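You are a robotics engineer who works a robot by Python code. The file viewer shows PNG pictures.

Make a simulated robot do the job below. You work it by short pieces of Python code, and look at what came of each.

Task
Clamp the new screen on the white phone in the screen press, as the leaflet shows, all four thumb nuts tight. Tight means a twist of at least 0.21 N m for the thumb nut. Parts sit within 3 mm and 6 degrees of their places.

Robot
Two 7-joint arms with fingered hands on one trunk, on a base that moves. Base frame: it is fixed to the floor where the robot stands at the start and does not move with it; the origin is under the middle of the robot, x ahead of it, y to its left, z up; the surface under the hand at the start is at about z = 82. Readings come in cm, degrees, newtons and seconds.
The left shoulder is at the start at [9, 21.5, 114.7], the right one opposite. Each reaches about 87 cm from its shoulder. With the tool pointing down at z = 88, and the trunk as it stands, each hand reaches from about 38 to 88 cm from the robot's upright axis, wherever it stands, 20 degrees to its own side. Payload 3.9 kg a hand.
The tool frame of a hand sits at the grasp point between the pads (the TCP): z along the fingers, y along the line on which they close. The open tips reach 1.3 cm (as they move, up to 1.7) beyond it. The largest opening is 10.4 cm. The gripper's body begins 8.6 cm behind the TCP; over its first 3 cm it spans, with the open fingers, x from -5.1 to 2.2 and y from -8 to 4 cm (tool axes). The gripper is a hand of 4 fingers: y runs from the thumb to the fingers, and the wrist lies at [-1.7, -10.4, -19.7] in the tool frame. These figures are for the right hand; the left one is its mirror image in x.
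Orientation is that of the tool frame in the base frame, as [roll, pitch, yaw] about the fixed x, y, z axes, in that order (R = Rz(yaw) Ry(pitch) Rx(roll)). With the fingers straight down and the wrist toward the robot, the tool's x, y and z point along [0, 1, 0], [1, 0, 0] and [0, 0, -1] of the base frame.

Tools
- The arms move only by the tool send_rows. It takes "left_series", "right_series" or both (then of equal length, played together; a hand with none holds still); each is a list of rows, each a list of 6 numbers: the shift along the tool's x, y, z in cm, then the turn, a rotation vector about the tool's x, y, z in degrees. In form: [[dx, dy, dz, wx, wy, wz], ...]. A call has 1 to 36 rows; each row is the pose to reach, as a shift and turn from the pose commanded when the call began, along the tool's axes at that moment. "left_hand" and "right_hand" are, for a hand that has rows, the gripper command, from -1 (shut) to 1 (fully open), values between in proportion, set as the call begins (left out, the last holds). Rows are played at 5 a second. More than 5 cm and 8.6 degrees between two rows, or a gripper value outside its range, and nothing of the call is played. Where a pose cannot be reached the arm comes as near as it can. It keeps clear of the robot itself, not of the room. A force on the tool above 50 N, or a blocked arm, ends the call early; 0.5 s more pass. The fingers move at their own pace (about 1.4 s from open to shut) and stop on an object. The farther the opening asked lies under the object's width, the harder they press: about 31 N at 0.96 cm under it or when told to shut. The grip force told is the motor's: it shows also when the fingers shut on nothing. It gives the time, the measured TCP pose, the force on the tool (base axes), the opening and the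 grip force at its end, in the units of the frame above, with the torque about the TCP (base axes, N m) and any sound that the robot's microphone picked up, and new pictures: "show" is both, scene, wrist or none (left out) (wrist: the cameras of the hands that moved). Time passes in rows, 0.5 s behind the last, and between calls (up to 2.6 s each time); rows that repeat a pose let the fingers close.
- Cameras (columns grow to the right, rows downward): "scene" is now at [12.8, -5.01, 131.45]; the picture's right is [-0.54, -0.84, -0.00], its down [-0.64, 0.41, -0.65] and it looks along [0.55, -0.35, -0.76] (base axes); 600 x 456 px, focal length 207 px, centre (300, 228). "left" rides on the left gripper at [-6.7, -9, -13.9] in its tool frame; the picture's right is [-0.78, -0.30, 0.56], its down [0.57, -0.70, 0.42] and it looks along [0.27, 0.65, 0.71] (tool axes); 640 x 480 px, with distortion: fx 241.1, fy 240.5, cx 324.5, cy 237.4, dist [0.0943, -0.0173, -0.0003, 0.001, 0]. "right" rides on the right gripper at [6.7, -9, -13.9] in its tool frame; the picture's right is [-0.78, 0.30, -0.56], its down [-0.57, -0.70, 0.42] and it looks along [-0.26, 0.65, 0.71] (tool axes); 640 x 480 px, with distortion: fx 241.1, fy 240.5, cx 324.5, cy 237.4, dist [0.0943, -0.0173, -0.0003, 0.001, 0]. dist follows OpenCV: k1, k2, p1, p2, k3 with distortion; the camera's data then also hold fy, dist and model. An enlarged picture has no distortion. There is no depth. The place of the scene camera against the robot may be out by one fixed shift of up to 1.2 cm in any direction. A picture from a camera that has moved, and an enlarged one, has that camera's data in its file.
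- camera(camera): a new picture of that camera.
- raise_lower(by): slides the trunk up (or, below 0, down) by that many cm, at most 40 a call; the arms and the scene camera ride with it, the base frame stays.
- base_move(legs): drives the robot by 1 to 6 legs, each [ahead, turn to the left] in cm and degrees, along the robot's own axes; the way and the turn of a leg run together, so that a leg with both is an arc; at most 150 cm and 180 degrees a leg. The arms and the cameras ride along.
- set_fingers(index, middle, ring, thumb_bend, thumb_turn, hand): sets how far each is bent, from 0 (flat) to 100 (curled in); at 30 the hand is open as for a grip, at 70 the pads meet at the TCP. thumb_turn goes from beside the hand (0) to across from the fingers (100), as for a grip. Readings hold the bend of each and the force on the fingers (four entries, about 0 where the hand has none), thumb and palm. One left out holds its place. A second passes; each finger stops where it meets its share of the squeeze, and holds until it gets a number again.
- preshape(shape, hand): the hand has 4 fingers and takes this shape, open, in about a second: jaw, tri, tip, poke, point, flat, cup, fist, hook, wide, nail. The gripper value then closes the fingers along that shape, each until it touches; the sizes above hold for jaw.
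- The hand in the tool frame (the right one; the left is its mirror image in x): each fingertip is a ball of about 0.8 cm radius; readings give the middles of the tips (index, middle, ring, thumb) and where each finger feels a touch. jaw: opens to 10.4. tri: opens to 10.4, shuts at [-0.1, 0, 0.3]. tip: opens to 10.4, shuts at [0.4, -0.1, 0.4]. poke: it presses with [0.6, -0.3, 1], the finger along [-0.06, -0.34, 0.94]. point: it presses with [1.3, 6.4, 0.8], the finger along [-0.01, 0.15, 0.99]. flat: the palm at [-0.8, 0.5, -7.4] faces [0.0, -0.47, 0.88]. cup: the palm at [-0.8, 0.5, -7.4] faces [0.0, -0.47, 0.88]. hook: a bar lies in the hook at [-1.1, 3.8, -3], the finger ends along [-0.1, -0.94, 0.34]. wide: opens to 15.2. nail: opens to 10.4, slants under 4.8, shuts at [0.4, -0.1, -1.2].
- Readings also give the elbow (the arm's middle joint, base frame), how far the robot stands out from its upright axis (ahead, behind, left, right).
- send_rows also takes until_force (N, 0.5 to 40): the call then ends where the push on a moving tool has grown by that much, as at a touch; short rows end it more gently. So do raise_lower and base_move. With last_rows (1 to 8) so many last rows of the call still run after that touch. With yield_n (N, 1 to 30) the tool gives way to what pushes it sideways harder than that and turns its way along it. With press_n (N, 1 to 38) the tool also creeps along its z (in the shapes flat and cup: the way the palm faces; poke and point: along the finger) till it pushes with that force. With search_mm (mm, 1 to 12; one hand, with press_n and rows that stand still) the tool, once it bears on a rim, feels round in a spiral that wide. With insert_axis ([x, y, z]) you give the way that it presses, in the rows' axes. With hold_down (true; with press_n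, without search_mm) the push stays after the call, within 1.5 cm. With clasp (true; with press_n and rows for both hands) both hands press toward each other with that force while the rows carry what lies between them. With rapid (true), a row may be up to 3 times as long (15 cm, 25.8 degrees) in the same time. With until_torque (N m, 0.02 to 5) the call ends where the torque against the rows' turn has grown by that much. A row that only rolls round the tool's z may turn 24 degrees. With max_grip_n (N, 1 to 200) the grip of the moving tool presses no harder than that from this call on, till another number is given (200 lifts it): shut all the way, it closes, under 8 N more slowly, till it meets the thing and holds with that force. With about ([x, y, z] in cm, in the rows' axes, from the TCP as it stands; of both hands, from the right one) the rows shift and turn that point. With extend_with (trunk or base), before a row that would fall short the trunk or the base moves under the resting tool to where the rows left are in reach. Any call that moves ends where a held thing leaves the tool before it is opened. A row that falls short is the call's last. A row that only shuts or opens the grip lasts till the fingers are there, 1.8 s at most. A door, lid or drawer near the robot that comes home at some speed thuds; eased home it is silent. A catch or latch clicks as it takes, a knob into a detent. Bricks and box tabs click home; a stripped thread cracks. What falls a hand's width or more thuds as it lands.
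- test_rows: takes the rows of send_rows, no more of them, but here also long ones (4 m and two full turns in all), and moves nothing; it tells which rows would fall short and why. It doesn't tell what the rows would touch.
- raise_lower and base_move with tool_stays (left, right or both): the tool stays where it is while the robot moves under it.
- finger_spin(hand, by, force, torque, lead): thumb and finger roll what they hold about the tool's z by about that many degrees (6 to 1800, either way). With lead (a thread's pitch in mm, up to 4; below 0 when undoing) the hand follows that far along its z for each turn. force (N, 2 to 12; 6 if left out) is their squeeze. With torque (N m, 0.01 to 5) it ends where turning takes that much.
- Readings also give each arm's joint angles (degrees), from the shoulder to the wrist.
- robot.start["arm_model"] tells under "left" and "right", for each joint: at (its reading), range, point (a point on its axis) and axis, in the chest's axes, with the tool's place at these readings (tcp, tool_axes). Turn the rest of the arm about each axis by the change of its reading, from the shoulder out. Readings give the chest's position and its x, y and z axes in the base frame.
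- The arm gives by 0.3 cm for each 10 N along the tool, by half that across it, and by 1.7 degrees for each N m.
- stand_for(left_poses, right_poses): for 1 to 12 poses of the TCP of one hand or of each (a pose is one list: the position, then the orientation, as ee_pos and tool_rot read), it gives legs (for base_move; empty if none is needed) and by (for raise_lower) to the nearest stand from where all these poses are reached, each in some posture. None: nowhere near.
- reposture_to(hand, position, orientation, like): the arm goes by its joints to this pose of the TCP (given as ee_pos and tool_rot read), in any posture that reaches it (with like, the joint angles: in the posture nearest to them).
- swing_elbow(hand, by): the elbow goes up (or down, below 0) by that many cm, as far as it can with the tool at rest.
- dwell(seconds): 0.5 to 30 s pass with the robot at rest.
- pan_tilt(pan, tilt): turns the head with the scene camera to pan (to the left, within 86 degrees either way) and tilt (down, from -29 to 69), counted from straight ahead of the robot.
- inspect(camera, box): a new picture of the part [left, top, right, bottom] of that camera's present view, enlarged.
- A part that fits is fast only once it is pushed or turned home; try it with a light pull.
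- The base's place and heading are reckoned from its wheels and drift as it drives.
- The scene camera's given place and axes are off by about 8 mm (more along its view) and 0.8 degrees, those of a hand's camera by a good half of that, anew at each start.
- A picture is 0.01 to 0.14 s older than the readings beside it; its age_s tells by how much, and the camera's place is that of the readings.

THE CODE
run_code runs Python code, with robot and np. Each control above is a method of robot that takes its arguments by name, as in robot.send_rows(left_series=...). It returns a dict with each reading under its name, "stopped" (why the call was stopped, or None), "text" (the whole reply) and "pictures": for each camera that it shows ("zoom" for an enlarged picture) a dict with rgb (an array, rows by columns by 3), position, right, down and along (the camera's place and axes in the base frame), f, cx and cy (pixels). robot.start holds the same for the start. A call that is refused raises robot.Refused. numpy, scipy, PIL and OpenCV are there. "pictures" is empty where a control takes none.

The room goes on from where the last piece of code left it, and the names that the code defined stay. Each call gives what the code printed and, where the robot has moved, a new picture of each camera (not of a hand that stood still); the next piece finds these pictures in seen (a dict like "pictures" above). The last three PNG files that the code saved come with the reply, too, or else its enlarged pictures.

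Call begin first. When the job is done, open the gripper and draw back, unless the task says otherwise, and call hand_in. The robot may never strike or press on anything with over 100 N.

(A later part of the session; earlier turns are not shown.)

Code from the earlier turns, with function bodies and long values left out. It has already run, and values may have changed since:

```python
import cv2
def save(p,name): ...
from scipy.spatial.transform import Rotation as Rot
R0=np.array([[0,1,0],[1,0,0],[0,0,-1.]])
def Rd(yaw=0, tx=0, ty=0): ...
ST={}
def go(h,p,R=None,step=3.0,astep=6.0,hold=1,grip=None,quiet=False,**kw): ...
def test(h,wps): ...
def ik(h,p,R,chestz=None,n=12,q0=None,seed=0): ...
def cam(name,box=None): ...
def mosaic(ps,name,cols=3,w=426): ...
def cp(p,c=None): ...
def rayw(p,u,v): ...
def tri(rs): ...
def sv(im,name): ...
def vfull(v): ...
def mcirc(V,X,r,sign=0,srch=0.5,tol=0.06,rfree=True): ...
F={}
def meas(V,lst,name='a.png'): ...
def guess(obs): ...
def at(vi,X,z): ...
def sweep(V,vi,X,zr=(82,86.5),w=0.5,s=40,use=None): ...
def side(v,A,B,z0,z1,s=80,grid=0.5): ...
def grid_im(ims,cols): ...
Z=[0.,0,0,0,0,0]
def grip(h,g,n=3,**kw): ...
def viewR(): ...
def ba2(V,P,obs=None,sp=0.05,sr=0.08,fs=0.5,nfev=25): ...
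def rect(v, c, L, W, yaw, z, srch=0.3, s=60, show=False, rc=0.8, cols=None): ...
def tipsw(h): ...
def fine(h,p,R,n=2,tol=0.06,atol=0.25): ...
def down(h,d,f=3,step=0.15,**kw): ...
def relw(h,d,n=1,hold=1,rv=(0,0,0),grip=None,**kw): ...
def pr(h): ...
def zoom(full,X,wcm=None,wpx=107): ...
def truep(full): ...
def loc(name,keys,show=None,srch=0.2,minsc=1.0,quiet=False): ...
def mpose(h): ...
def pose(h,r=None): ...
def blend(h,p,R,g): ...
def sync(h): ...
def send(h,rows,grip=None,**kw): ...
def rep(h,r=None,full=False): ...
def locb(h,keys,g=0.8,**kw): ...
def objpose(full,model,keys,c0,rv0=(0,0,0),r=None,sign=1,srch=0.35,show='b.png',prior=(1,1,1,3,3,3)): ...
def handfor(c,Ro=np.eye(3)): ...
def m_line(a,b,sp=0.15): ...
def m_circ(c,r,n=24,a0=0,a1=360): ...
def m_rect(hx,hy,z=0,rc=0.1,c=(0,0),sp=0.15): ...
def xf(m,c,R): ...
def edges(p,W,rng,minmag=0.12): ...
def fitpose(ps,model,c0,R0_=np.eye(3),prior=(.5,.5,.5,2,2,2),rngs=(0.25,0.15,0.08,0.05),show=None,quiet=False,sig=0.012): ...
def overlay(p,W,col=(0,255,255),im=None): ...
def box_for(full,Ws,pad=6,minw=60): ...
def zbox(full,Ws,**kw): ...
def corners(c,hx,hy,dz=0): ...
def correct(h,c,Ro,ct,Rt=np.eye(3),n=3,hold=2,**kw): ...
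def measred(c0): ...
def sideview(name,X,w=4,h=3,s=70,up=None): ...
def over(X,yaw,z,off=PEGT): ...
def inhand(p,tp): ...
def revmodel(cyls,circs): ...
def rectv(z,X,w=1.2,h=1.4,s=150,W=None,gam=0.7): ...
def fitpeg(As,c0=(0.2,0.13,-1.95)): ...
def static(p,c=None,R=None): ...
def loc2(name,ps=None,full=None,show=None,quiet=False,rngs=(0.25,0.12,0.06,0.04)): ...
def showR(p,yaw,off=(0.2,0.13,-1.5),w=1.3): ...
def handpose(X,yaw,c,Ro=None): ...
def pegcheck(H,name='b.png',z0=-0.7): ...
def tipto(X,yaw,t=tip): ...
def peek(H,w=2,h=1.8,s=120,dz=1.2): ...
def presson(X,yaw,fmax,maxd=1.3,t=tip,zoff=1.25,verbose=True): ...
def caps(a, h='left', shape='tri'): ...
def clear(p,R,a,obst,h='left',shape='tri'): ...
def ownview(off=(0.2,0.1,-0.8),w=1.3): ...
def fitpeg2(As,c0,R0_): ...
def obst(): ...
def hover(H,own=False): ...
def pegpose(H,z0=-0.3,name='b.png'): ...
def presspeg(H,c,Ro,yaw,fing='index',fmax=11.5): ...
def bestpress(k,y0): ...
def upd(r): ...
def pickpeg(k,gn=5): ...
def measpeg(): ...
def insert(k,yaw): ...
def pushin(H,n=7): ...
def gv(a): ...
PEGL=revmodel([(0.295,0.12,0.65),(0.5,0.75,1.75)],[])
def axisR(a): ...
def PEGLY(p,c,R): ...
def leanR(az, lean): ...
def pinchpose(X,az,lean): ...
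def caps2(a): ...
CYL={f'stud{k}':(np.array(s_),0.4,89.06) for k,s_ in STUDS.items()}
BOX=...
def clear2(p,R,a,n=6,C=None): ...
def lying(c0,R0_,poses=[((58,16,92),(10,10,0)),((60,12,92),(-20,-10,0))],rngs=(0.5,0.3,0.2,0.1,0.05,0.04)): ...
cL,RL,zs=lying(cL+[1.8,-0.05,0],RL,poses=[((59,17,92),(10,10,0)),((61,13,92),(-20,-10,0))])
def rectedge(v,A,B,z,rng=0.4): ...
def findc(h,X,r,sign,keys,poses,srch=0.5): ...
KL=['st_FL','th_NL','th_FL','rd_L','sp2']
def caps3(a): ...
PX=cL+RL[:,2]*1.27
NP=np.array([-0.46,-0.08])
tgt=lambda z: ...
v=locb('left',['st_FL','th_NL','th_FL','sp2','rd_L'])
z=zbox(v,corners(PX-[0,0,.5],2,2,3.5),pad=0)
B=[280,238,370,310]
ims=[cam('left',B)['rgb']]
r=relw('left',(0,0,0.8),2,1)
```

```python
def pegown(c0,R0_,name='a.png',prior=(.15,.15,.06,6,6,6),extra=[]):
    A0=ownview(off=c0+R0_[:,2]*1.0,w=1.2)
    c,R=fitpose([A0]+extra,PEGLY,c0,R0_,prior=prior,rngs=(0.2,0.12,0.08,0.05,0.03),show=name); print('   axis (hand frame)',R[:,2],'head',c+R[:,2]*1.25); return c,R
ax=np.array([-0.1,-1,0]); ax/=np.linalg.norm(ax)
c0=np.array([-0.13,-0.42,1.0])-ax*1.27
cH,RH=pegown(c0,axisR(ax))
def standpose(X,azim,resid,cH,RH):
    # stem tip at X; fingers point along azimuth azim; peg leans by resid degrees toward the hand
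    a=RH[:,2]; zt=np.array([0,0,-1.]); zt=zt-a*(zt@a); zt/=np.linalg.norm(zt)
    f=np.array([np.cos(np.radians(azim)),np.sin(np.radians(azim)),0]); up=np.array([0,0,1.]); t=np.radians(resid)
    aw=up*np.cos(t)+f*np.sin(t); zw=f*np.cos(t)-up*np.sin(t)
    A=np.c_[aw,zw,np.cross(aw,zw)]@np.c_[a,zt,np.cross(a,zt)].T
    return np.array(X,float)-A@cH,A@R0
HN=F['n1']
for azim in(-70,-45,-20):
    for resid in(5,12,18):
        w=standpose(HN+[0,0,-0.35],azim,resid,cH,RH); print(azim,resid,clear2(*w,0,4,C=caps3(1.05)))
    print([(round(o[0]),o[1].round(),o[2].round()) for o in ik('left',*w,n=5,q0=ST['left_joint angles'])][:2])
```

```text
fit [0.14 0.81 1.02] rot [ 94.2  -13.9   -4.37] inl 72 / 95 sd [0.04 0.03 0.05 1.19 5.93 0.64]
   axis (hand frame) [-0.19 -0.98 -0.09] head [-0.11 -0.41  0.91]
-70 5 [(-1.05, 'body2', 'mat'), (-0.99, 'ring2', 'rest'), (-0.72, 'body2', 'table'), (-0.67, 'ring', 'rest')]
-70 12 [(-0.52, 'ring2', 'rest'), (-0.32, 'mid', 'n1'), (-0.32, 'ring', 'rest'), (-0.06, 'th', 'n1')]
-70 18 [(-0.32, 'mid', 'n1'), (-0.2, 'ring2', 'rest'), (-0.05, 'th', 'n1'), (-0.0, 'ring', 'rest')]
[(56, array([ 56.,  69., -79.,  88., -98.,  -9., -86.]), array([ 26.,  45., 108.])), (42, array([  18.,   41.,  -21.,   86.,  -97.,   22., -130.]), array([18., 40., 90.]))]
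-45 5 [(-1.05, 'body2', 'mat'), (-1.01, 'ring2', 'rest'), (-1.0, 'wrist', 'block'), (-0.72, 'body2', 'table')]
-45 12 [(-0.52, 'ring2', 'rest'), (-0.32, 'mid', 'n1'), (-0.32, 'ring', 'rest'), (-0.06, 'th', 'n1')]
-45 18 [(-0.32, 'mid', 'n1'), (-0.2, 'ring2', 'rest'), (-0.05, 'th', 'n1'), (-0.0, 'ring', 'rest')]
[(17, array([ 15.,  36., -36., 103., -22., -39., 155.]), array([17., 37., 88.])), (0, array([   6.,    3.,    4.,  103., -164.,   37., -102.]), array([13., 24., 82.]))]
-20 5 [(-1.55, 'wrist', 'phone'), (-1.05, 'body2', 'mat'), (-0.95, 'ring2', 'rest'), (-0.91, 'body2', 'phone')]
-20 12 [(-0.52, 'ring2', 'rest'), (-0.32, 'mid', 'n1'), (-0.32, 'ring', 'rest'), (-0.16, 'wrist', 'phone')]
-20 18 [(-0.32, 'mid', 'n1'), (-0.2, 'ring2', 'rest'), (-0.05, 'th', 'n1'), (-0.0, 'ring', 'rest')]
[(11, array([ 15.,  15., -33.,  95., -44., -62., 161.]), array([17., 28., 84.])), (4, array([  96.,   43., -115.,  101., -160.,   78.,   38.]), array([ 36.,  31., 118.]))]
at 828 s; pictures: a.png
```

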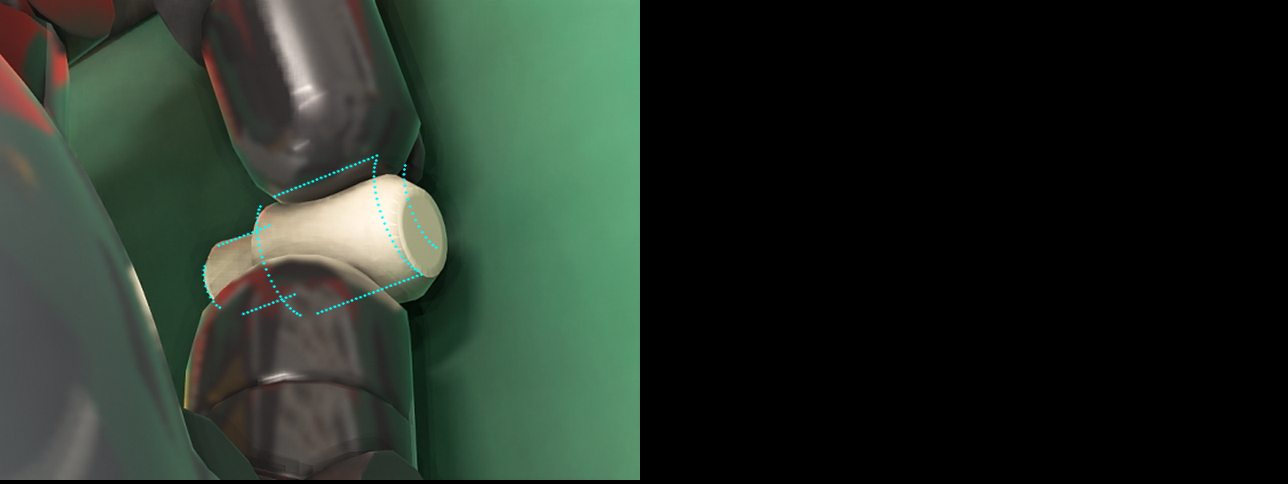

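```python
go('left',(59.4,12.2,89.5),Rd(-6),step=1.2,astep=3,quiet=True)
w=((61,-11,94),Rd(80,-38,0)); print(test('right',[w]).split('\n')[0])
go('right',(55,-20,97),Rd(80,-34,0),quiet=True); go('right',*w); rep('right',full=True)
vl=locb('left',['st_FL','th_NL','th_FL','sp2','rd_L']); tp=vl['true']
vr=loc('right',['st_FL','st_NL','st_FR','sp2','sp1','n1','th_NL','rd_L','rh_NL'],show='c.png')
z=inhand(zbox(vr,corners(tp[0]+[0,0,-1.5],6,2,7),pad=0),tp); print(z['o'],ST.get('left_touch'),ST['left_fingertips'])
im=side(z,(-6,1),(6,1),-0.5,6.5,90)
for x in range(-5,6): cv2.line(im,((x+6)*90,0),((x+6)*90,im.shape[0]),(0,200,200),1); cv2.putText(im,str(x),((x+6)*90+2,12),0,0.45,(255,255,0),1)
sv(im,'a.png')
```

```text
every row is in reach
right: est=[ 60.92 -11.03  94.01] p=[ 60.79 -11.07  94.02] ang=[ 80.07 -37.9   -0.22] F=[-0.35 -0.47 -0.2 ] T=[-0.03 -0.   -0.01] open=0.0 grip=0.0
   left_touch: [[-0.53, 0.23, -0.95], -, -, [-0.2, -0.62, -1.06]]
right: est=[ 60.92 -11.03  94.01] p=[ 60.79 -11.07  94.02] ang=[ 80.07 -37.9   -0.22] F=[-0.35 -0.47 -0.2 ] T=[-0.03 -0.   -0.01] open=0.0 grip=0.0
   q=[44.3, 58.8, -32.6, 90.2, 134.4, -56.4, -64.9] elbow=[ 26.46 -43.43 102.41] chestz=110.43
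   ff=[0.0, 0.1, 0.1, 0.0, 0.0, 0.0] bend=[99.0, 100.0, 100.0, 85.0, 85.0] tips=[[0.81, -0.53, -5.49], [-1.1, -0.7, -5.61], [-2.98, -0.97, -6.06], [2.13, 1.61, -1.84]]
  loc left [59.36 12.18 89.5 ] [-6.1   0.15  0.18] adj [-0.07 -0.   -0.02 -0.01  0.03 -0.03]
loc right ['st_FR'] adj [ 0.03  0.1   0.14  0.07 -0.01 -0.  ] res [ 0.2 -0.4] 
   true [ 60.95 -10.92  94.16] [ 80.03 -38.03  -0.09]
   TCP [ 60.88 -10.83  93.96] [ 80.07 -38.01  -0.19]
[ -3.34 -37.15  10.31] [[-0.53, 0.23, -0.95], None, None, [-0.2, -0.62, -1.06]] [[-0.72, 0.84, -1.2], [1.08, -0.29, -5.61], [2.98, -0.44, -6.36], [-0.01, -1.24, -1.33]]
at 832 s; pictures: scene, right, left, c.png, a.png
```

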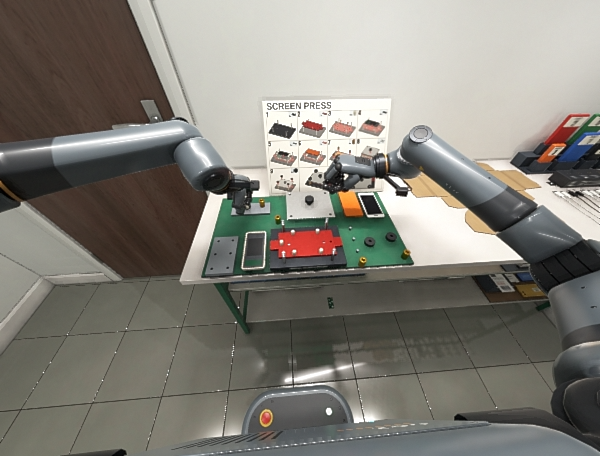

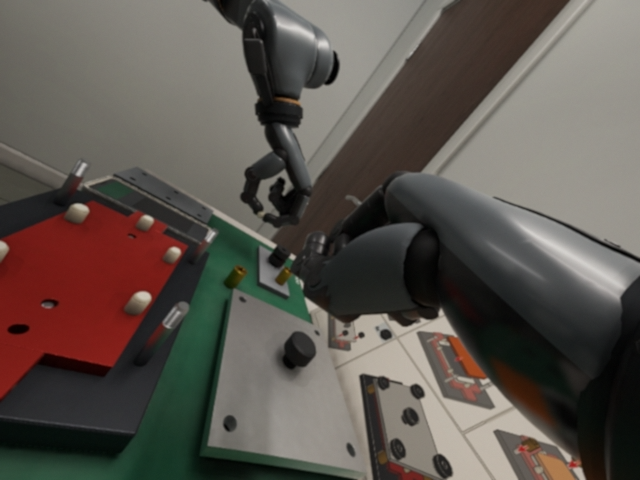

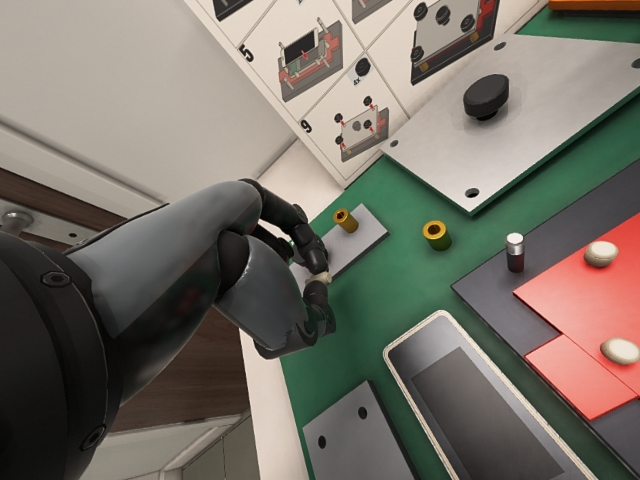

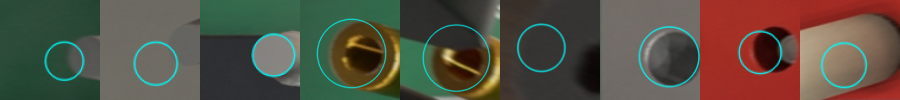

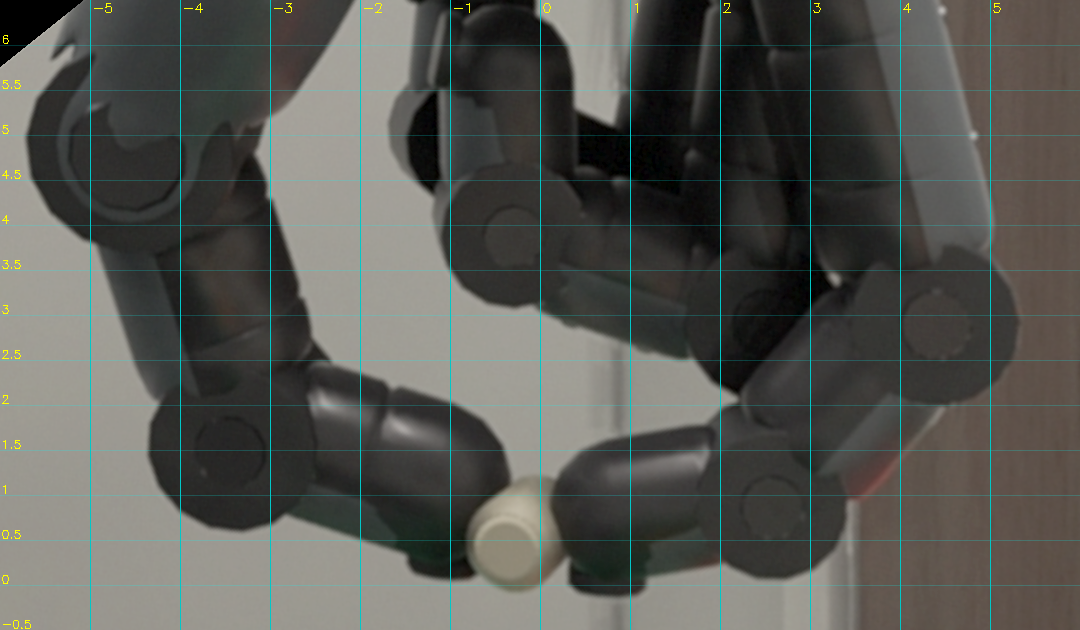

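```python
vr=loc2('right')
zr=inhand(zbox(vr,corners(tp[0]+[0,0,-0.3],1.5,1.5,2.5),pad=0,minw=30),tp)
A0=ownview(off=(-0.1,-0.2,0.95),w=1.2)
sv(grid_im([A0['rgb'],zr['rgb']],2),'a.png')
```

```text
loc2 right adj [-0.03  0.09  0.15 -0.02  0.1  -0.21] inl 490 / 914 [ 60.87 -10.88  93.93] [ 79.83 -37.9   -0.08]
at 832 s; pictures: a.png
```

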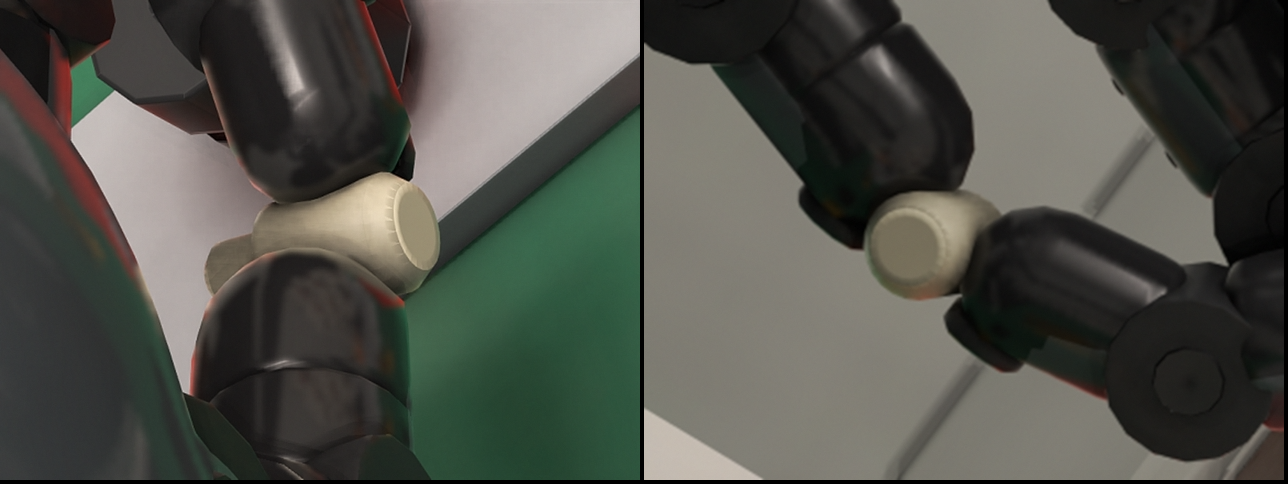

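```python
topc,e=tri([rayw(A0,416,226),rayw(zr,907-644,246)]); print(topc,e)
o,d=rayw(A0,220,271); ts=np.linspace(10,25,3000); P=o+ts[:,None]*d; k=np.where(np.diff(np.sign(np.linalg.norm(P-topc,axis=1)-1.98)))[0]; print(P[k])
tip0=P[k[np.argmin(np.abs(P[k,2]-topc[2]))]]
def PEGH(p,c,R):
    o=R.T@(cp(p)[0]-c); ad=np.degrees(np.arctan2(o[1],o[0]))
    if p.get('own'): return np.vstack([PEGL(p,c,R),m_circ((0,0,1.98),0.35,30),m_circ((0,0,0.7),0.5,20,ad-70,ad+70),m_circ((0,0,0.1),0.29,12,ad-70,ad+70),m_circ((0,0,1.78),0.5,20,ad-70,ad+70)])
    return np.vstack([m_circ((0,0,1.98),0.35,30),m_circ((0,0,1.78),0.5,24,ad+100,ad+260),m_circ((0,0,0.7),0.5,20,ad-70,ad+70)])
cH,RH=fitpose([A0,zr],PEGH,tip0,axisR(topc-tip0),prior=(.1,.1,.1,4,4,4),rngs=(0.08,0.05,0.03),show='a.png'); print(RH[:,2],cH+RH[:,2]*1.25)
def caps3(a):
    return [((-0.75,a-0.2,-1.2),(-0.85,a+1.45,-1.4),0.78,'idx'),((-0.85,a+1.45,-1.4),(-1,a*0.7+3.55,-3.4),0.85,'idx2'),((-1,a*0.7+3.55,-3.4),(-1.2,2.8,-8),1.0,'idx3'),
       ((0,-a-0.15,-1.33),(0,-a-2.3,-1.88),0.8,'th'),((0,-a-2.3,-1.88),(0,-a*0.7-3.7,-5.3),1.0,'th2'),((0,-a*0.7-3.7,-5.3),(0,-5,-9),1.6,'th3'),
       ((3,2.2,-3.6),(3,-0.8,-4.8),0.88,'ring'),((3,2.2,-3.6),(3.3,3,-8),1.0,'ring2'),((1.1,2.5,-3.1),(1.1,-0.3,-4.0),0.85,'mid'),
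       ((-0.5,2,-10),(-0.5,-6,-10),2.1,'body'),((3.1,2,-10),(3.1,-6,-10),2.1,'body2'),((-6.7,-9,-13.9),(-7.2,-10.3,-15.3),2.2,'cam'),((1.7,-10.4,-19.7),(1.5,-5,-12.5),4,'wrist')]
for azim in(-80,-65,-50):
    for resid in(8,14,20):
        w=standpose(HN+[0,0,-0.35],azim,resid,cH,RH); print(azim,resid,clear2(*w,0,4,C=caps3(1.05)))
```

```text
[-0.45 -1.05  0.86] [0.003, 0.003]
[[-0.9  -0.14  2.56]
 [ 0.28  0.79  0.9 ]]
  fit [0.24 0.8  0.86] rot [ 84.11 -32.     0.94] inl 139 / 157 sd [0.01 0.01 0.01 1.49 3.74 0.36]
[-0.35 -0.94  0.  ] [-0.2  -0.37  0.86]
-80 8 [(-0.44, 'ring2', 'rest'), (-0.32, 'ring', 'rest'), (-0.02, 'idx', 'n1'), (0.12, 'th', 'n1')]
-80 14 [(-0.11, 'ring2', 'rest'), (-0.01, 'idx', 'n1'), (0.01, 'ring', 'rest'), (0.14, 'th', 'n1')]
-80 20 [(0.0, 'idx', 'n1'), (0.15, 'th', 'n1'), (0.25, 'ring2', 'rest'), (0.37, 'ring', 'rest')]
-65 8 [(-0.44, 'ring2', 'rest'), (-0.32, 'ring', 'rest'), (-0.02, 'idx', 'n1'), (0.12, 'body2', 'mat')]
-65 14 [(-0.11, 'ring2', 'rest'), (-0.01, 'idx', 'n1'), (0.01, 'ring', 'rest'), (0.14, 'th', 'n1')]
-65 20 [(0.0, 'idx', 'n1'), (0.15, 'th', 'n1'), (0.25, 'ring2', 'rest'), (0.37, 'ring', 'rest')]
-50 8 [(-0.44, 'ring2', 'rest'), (-0.32, 'ring', 'rest'), (-0.02, 'idx', 'n1'), (0.12, 'body2', 'mat')]
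-50 14 [(-0.11, 'ring2', 'rest'), (-0.01, 'idx', 'n1'), (0.01, 'ring', 'rest'), (0.14, 'th', 'n1')]
-50 20 [(0.0, 'idx', 'n1'), (0.15, 'th', 'n1'), (0.25, 'ring2', 'rest'), (0.37, 'ring', 'rest')]
at 832 s; pictures: a.png
```

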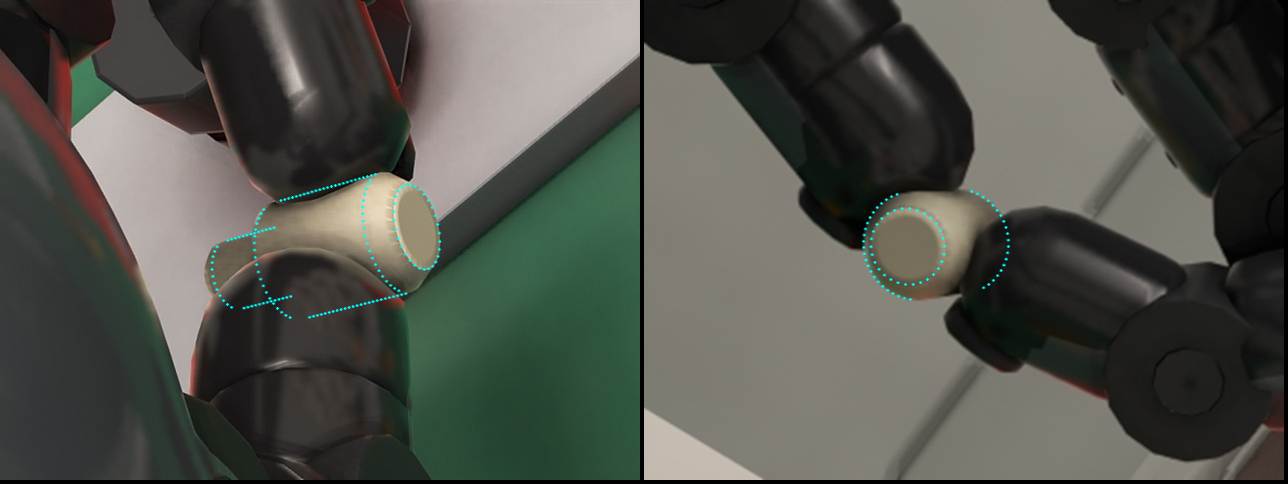

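```python
AZI,RES=-70,17
def pathclear(W,C):
    m=(9,)
    for (pa,Ra),(pb,Rb) in zip(W[:-1],W[1:]):
        rv=Rot.from_matrix(Ra.T@Rb).as_rotvec()
        for s in np.linspace(0,1,12): m=min(m,clear2(np.array(pa)+s*(np.array(pb)-pa),Ra@Rot.from_rotvec(rv*s).as_matrix(),0,1,C=C)[0])
    return m
w1=(np.array([61,14,91.]),pose('left')[1]); w2=standpose(HN+[-2,1,3.5],AZI,RES,cH,RH); w3=standpose(HN+[0,0,1.2],AZI,RES,cH,RH)
print(pathclear([pose('left'),w1,w2,w3],caps3(1.05))); tt=test('left',[w1,w2,w3,standpose(HN+[0,0,-0.35],AZI,10,cH,RH)]); print(tt.split('\n')[0])
assert tt.startswith('every row')
go('left',*w1,quiet=True,hold=0); go('left',*w2,astep=4.5,step=1.5,quiet=True); go('left',*w3,step=0.8,until_force=3); rep('left',full=True)
A0=ownview(off=(-0.1,-0.2,0.95),w=1.2); vr=loc2('right')
sv(grid_im([overlay(A0,xf(PEGH(A0,cH,RH),cH,RH)),rectv(zbox(vr,corners(HN-[0,0,1],2.5,2.5,5),pad=0),HN+[0,0,1.2],3,2.4,100,W=m_circ(HN,0.435))],2),'a.png')
```

```text
(0.92, 'mid', 'n1')
every row is in reach
left: est=[66.42 12.58 88.7 ] p=[66.5  12.5  88.58] ang=[ 40.35  25.33 -68.14] F=[-0.11  1.04  0.2 ] T=[ 0.   -0.01  0.  ] open=0.42 grip=5.5
   left_touch: [[-0.5, 0.32, -0.92], -, -, [-0.19, -0.66, -1.16]]
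left: est=[66.42 12.58 88.7 ] p=[66.5  12.5  88.58] ang=[ 40.35  25.33 -68.14] F=[-0.11  1.04  0.2 ] T=[ 0.   -0.01  0.  ] open=0.42 grip=5.5
   q=[52.7, 70.2, -68.0, 91.2, -103.4, 8.1, -77.8] elbow=[ 24.86  45.62 107.8 ] chestz=111.29
   ff=[4.7, 0.0, 0.0, 0.0, 4.3, 0.1] bend=[75.0, 100.0, 100.0, 50.0, 100.0] tips=[[-0.72, 0.84, -1.2], [1.08, -0.29, -5.61], [2.98, -0.44, -6.36], [-0.01, -1.24, -1.33]]
  loc2 right adj [-0.13  0.08 -0.03 -0.15  0.12 -0.22] inl 483 / 941 [ 60.95 -10.86  93.92] [ 79.83 -37.88  -0.08]
at 839 s; pictures: scene, left, a.png
```

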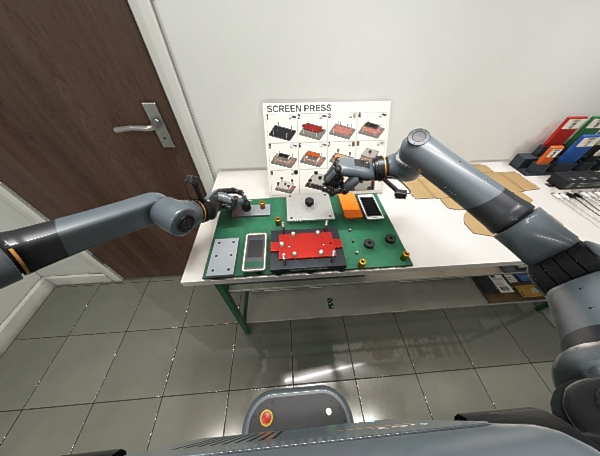

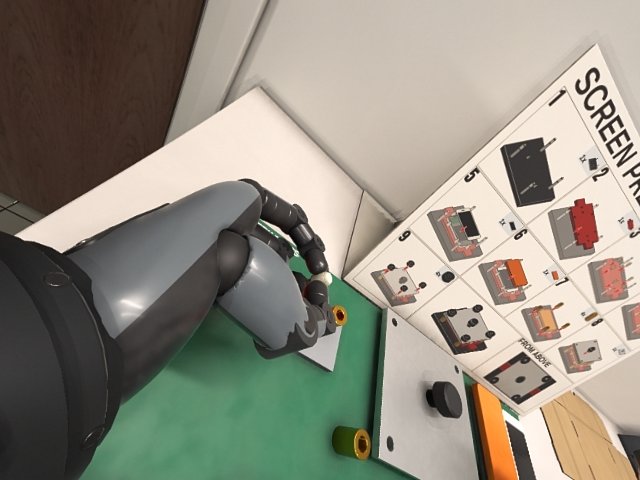

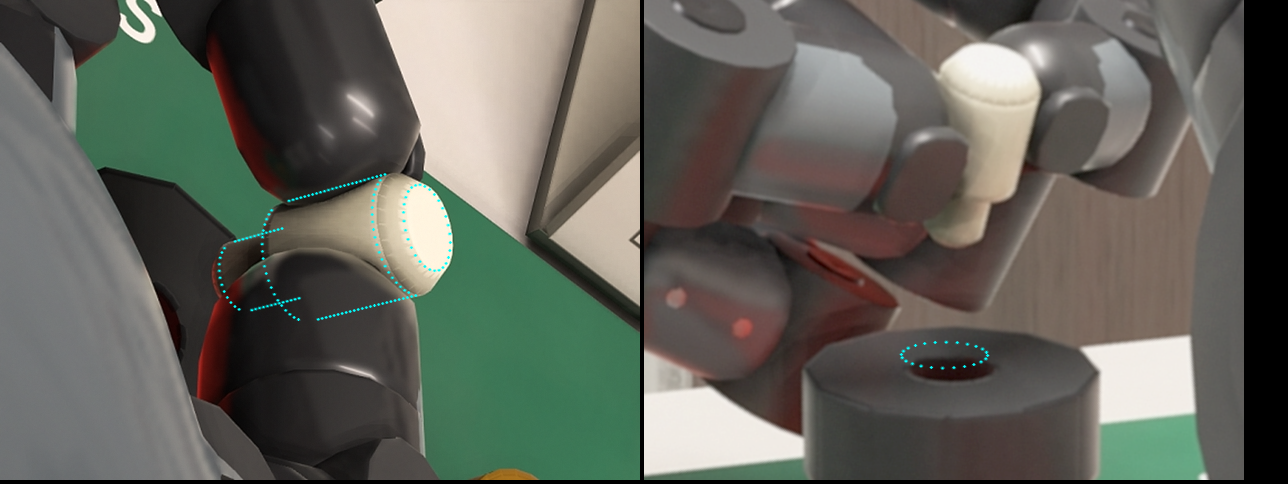

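```python
import inspect as _i
print(pose('left')); print(pose('right'))
```

```text
(array([66.42, 12.58, 88.7 ]), array([[-0.42,  0.85,  0.33],
       [ 0.14,  0.42, -0.9 ],
       [-0.9 , -0.33, -0.29]]))
(array([ 60.92, -11.03,  94.01]), array([[-0.98,  0.14,  0.11],
       [ 0.17,  0.78,  0.61],
       [-0.  ,  0.62, -0.79]]))
at 839 s; pictures: none, as the robot has not moved
```

```python
def look3(X,w=2.2,h=2.0,s=90,names=('right','left','scene'),marks=None):
    ims=[]
    for nm in names:
        full=cam(nm); z=zbox(full,corners(X+[0,0,-h],w*.8,w*.8,2*h),pad=0,minw=30)
        ims.append(rectv(z,X,w,h,s,W=marks))
    return grid_im(ims,len(ims))
r=go('left',*standpose(HN+[0,0,0.5],AZI,RES,cH,RH),step=0.15,until_force=2)
print(ST.get('left_touch'),ST['left_finger forces'])
sv(look3(HN+[0,0,0.6],marks=m_circ(HN,0.43)),'a.png')
```

```text
left: est=[66.42 12.6  88.01] p=[66.44 12.69 88.02] ang=[ 40.35  25.33 -68.14] F=[ 0.87  0.26 -0.2 ] T=[ 0.02 -0.01 -0.01] open=0.42 grip=5.1
   left_touch: [[-0.55, 0.31, -0.96], -, -, [-0.28, -0.63, -1.06]]
[[-0.55, 0.31, -0.96], None, None, [-0.28, -0.63, -1.06]] [4.7, 0.1, 0.1, 0.1, 4.3, 0.0]
at 841 s; pictures: scene, left, a.png
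```

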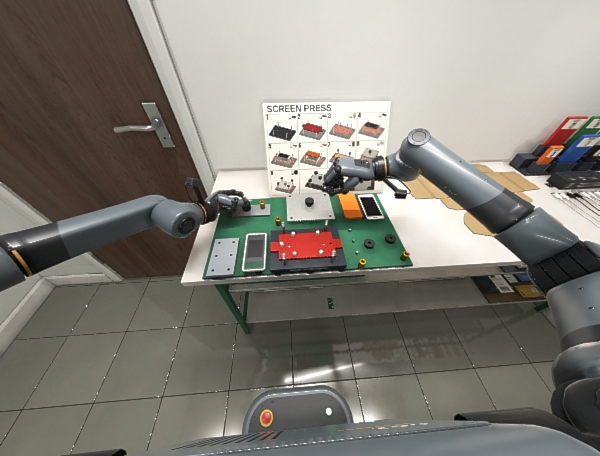

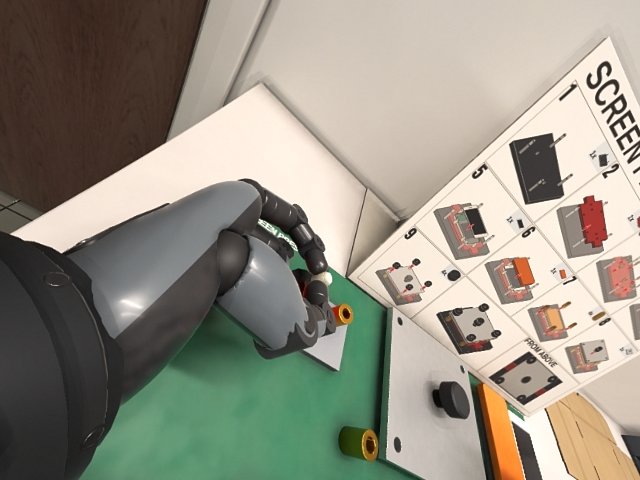

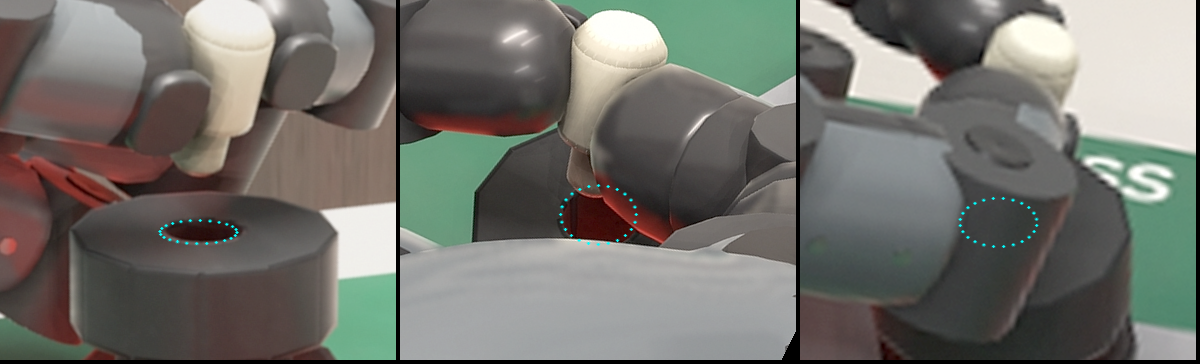

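```python
def views2(X,w=1.2,h=1.2,s=200,names=('right','left')):
    out=[]
    for nm in names:
        full=cam(nm); z=zbox(full,corners(X+[0,0,-h],w*.8,w*.8,2*h),pad=0,minw=30)
        o=cp(z)[0]; d=X-o; d/=np.linalg.norm(d); e1=np.cross(d,[0,0,1]); e1/=np.linalg.norm(e1); e2=np.cross(d,e1)
        out.append(dict(z=z,o=o,d=d,e1=e1,e2=e2,X=np.array(X),w=w,h=h,s=s,im=rectv(z,X,w,h,s,gam=0.55)))
    return out
def rel2(V,A,B):
    # 3D vector B-A from pixel pairs in each view
    M=[];b=[]
    for v,a_,b_ in zip(V,A,B):
        M+=[v['e1'],v['e2']]; b+=[(b_[0]-a_[0])/v['s'],(b_[1]-a_[1])/v['s']]
    x=np.linalg.lstsq(np.array(M),np.array(b),rcond=None)[0]; return x,np.array(M)@x-b
V=views2(HN+[0,0,0.4])
for v in V: print(v['d'],v['e1'],v['e2'])
sv(np.hstack([v['im'] for v in V]),'a.png')
```

```text
[ 0.32  0.9  -0.29] [ 0.94 -0.34  0.  ] [-0.1  -0.28 -0.96]
[ 0.51 -0.39 -0.77] [-0.61 -0.79  0.  ] [-0.61  0.47 -0.64]
at 841 s; pictures: a.png
```

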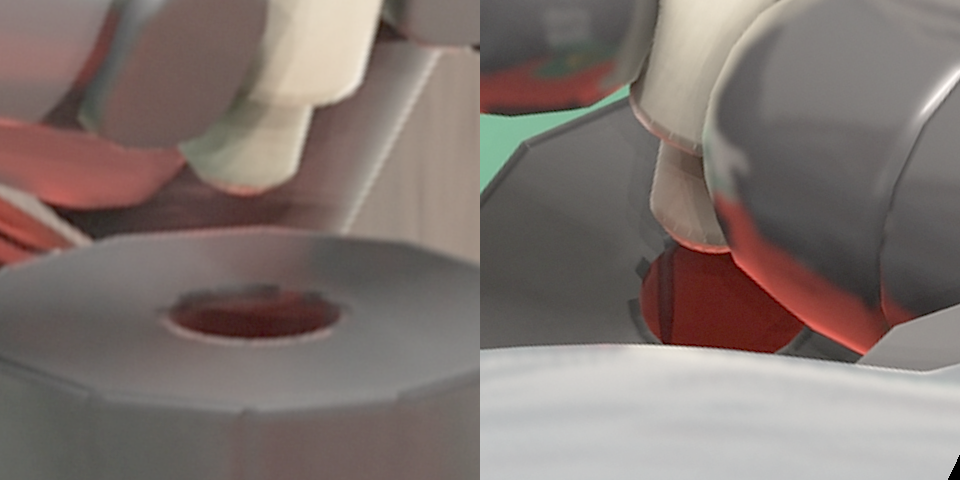

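```python
x,res=rel2(V,[(256,313),(247,302)],[(238,178),(227,210)]); print(x,res)
aim=np.array([-0.03,0.07,0.05])
d=aim-x; print(d)
r=relw('left',(d[0],d[1],0),2,1)
r=relw('left',(0,0,d[2]),8,1,until_force=1.5); rep('left',r)
V=views2(HN+[0,0,0.4]); sv(np.hstack([v['im'] for v in V]),'a.png')
```

```text
[-0.01  0.1   0.72] [ 0.05 -0.04  0.02  0.05]
[-0.02 -0.03 -0.67]
left: est=[66.4  12.57 87.35] p=[66.37 12.49 87.36] ang=[ 40.34  25.16 -68.2 ] F=[ 0.45 -0.57 -0.3 ] T=[-0.01 -0.02 -0.01] open=0.42 grip=5.6
   left_touch: [[-0.54, 0.3, -0.86], -, -, [-0.23, -0.6, -1.02]]
at 843 s; pictures: scene, left, a.png
```

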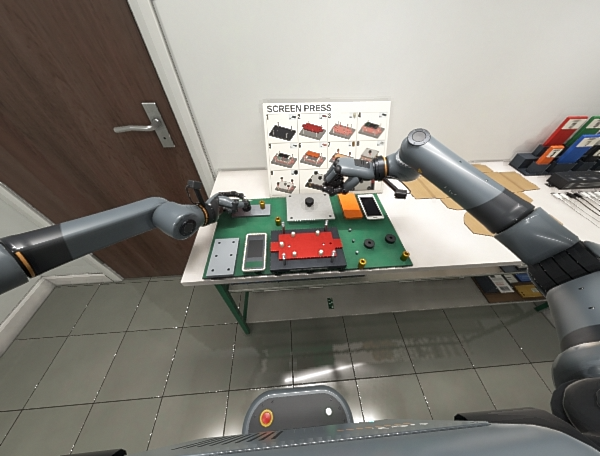

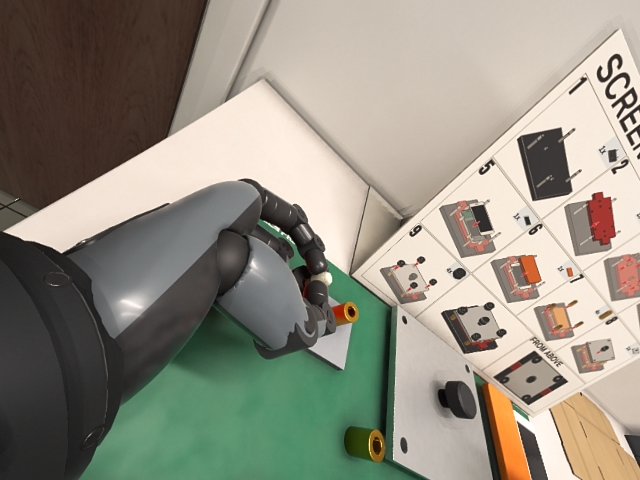

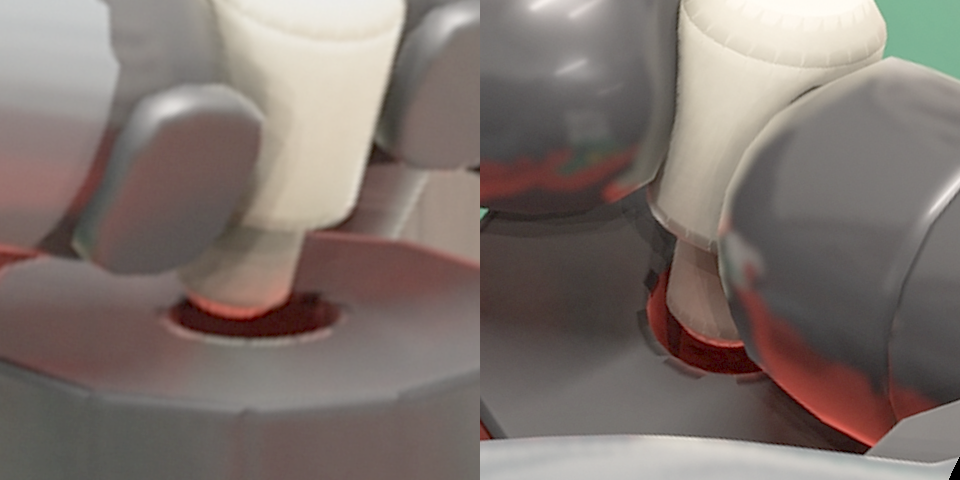

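```python
r=relw('left',(-0.02,0.05,-0.38),10,1,until_force=1.5); rep('left',r)
V=views2(HN+[0,0,0.7],1.5,1.5,160); sv(np.hstack([v['im'] for v in V]),'a.png')
```

```text
left: est=[66.37 12.62 86.97] p=[66.28 12.63 86.93] ang=[ 40.35  25.33 -68.14] F=[ 0.54  0.01 -1.  ] T=[-0.02 -0.01 -0.01] open=0.42 grip=5.2
   left_touch: [[-0.47, 0.23, -0.85], -, -, [-0.18, -0.6, -1.06]]
at 846 s; pictures: scene, left, a.png
```

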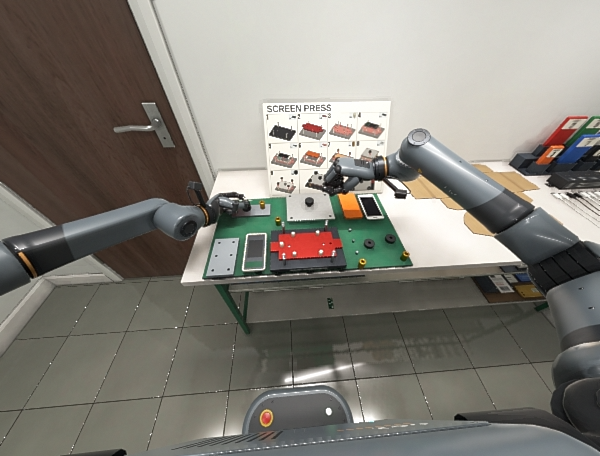

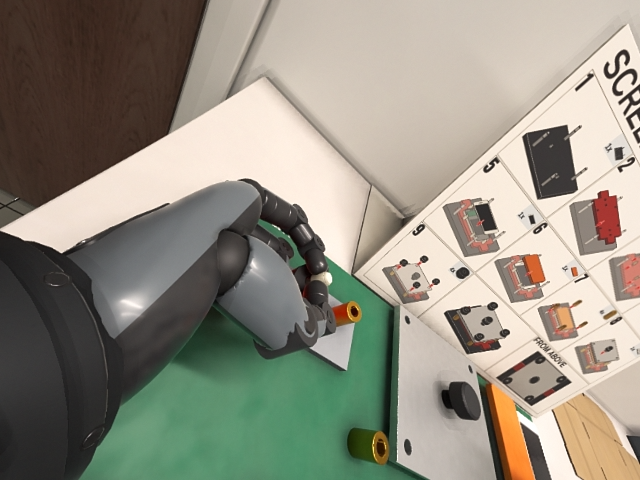

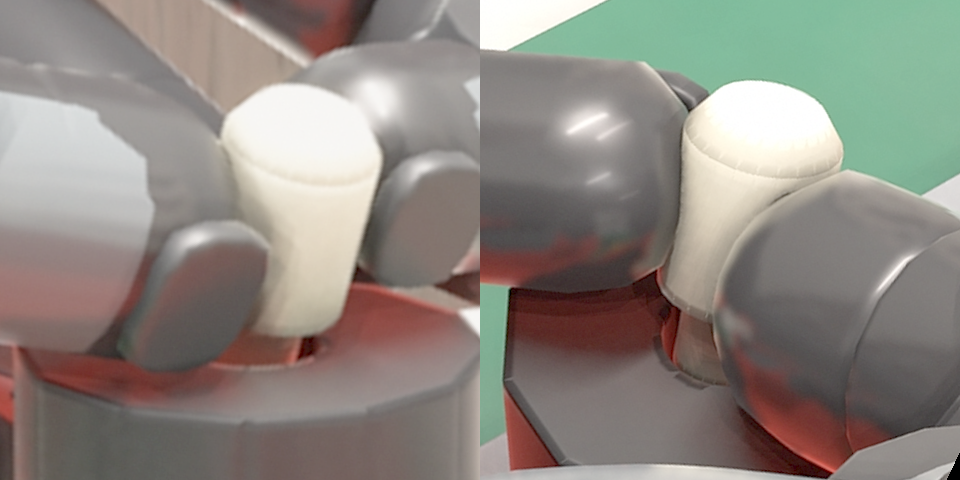

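```python
r=grip('left',-0.75,6); rep('left',r)
V=views2(HN+[0,0,0.7],2,2,120); sv(np.hstack([v['im'] for v in V]),'a.png')
```

```text
left: est=[66.37 12.62 86.97] p=[66.45 12.66 87.13] ang=[ 40.41  25.13 -68.31] F=[-1.93 -1.35  2.4 ] T=[0.08 0.06 0.09] open=1.24 grip=0.1
   left_mean force: [-0.74, -0.23, 1.49] | left_touch: [-, -, [3.98, 2.79, -3.25], -] | right_mean force: [0.14, 0.11, -0.11]
at 848 s; pictures: scene, left, a.png
```

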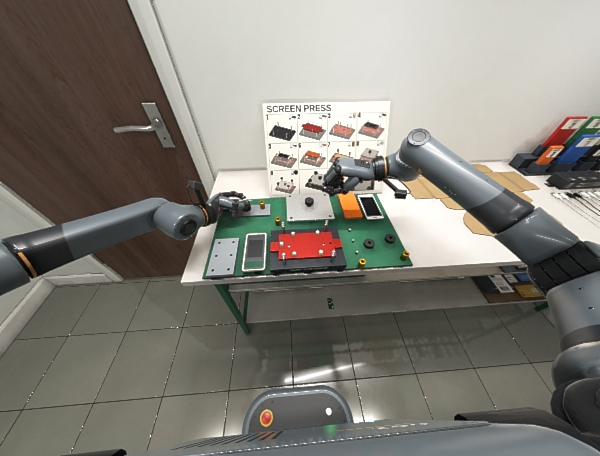

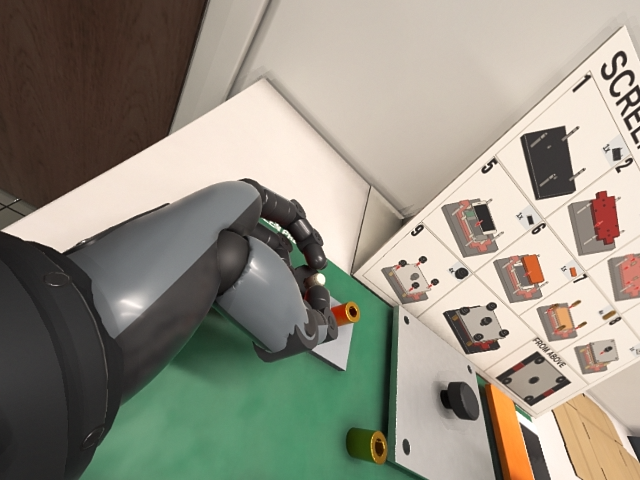

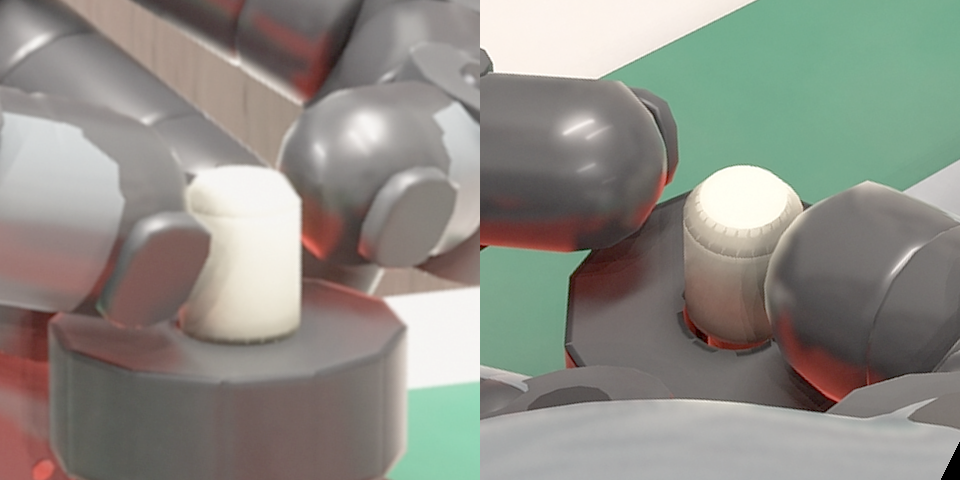

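```python
r=relw('left',(-0.12,-0.06,0.35),3,1); print(ST.get('left_touch'))
r=grip('left',-0.6,4); print(ST.get('left_touch'))
V=views2(HN+[0,0,0.7],2,2,120); im1=np.hstack([v['im'] for v in V])
r=relw('left',(0,0,2.5),8,1); rep('left',r)
V=views2(HN+[0,0,0.7],2,2,120); sv(np.vstack([im1,np.hstack([v['im'] for v in V])]),'a.png')
```

```text
None
None
left: est=[66.25 12.56 89.82] p=[66.21 12.57 89.9 ] ang=[ 40.34  25.16 -68.2 ] F=[ 0.41  0.06 -0.4 ] T=[-0.01 -0.05  0.01] open=1.99 grip=0.0
at 852 s; pictures: scene, left, a.png
```

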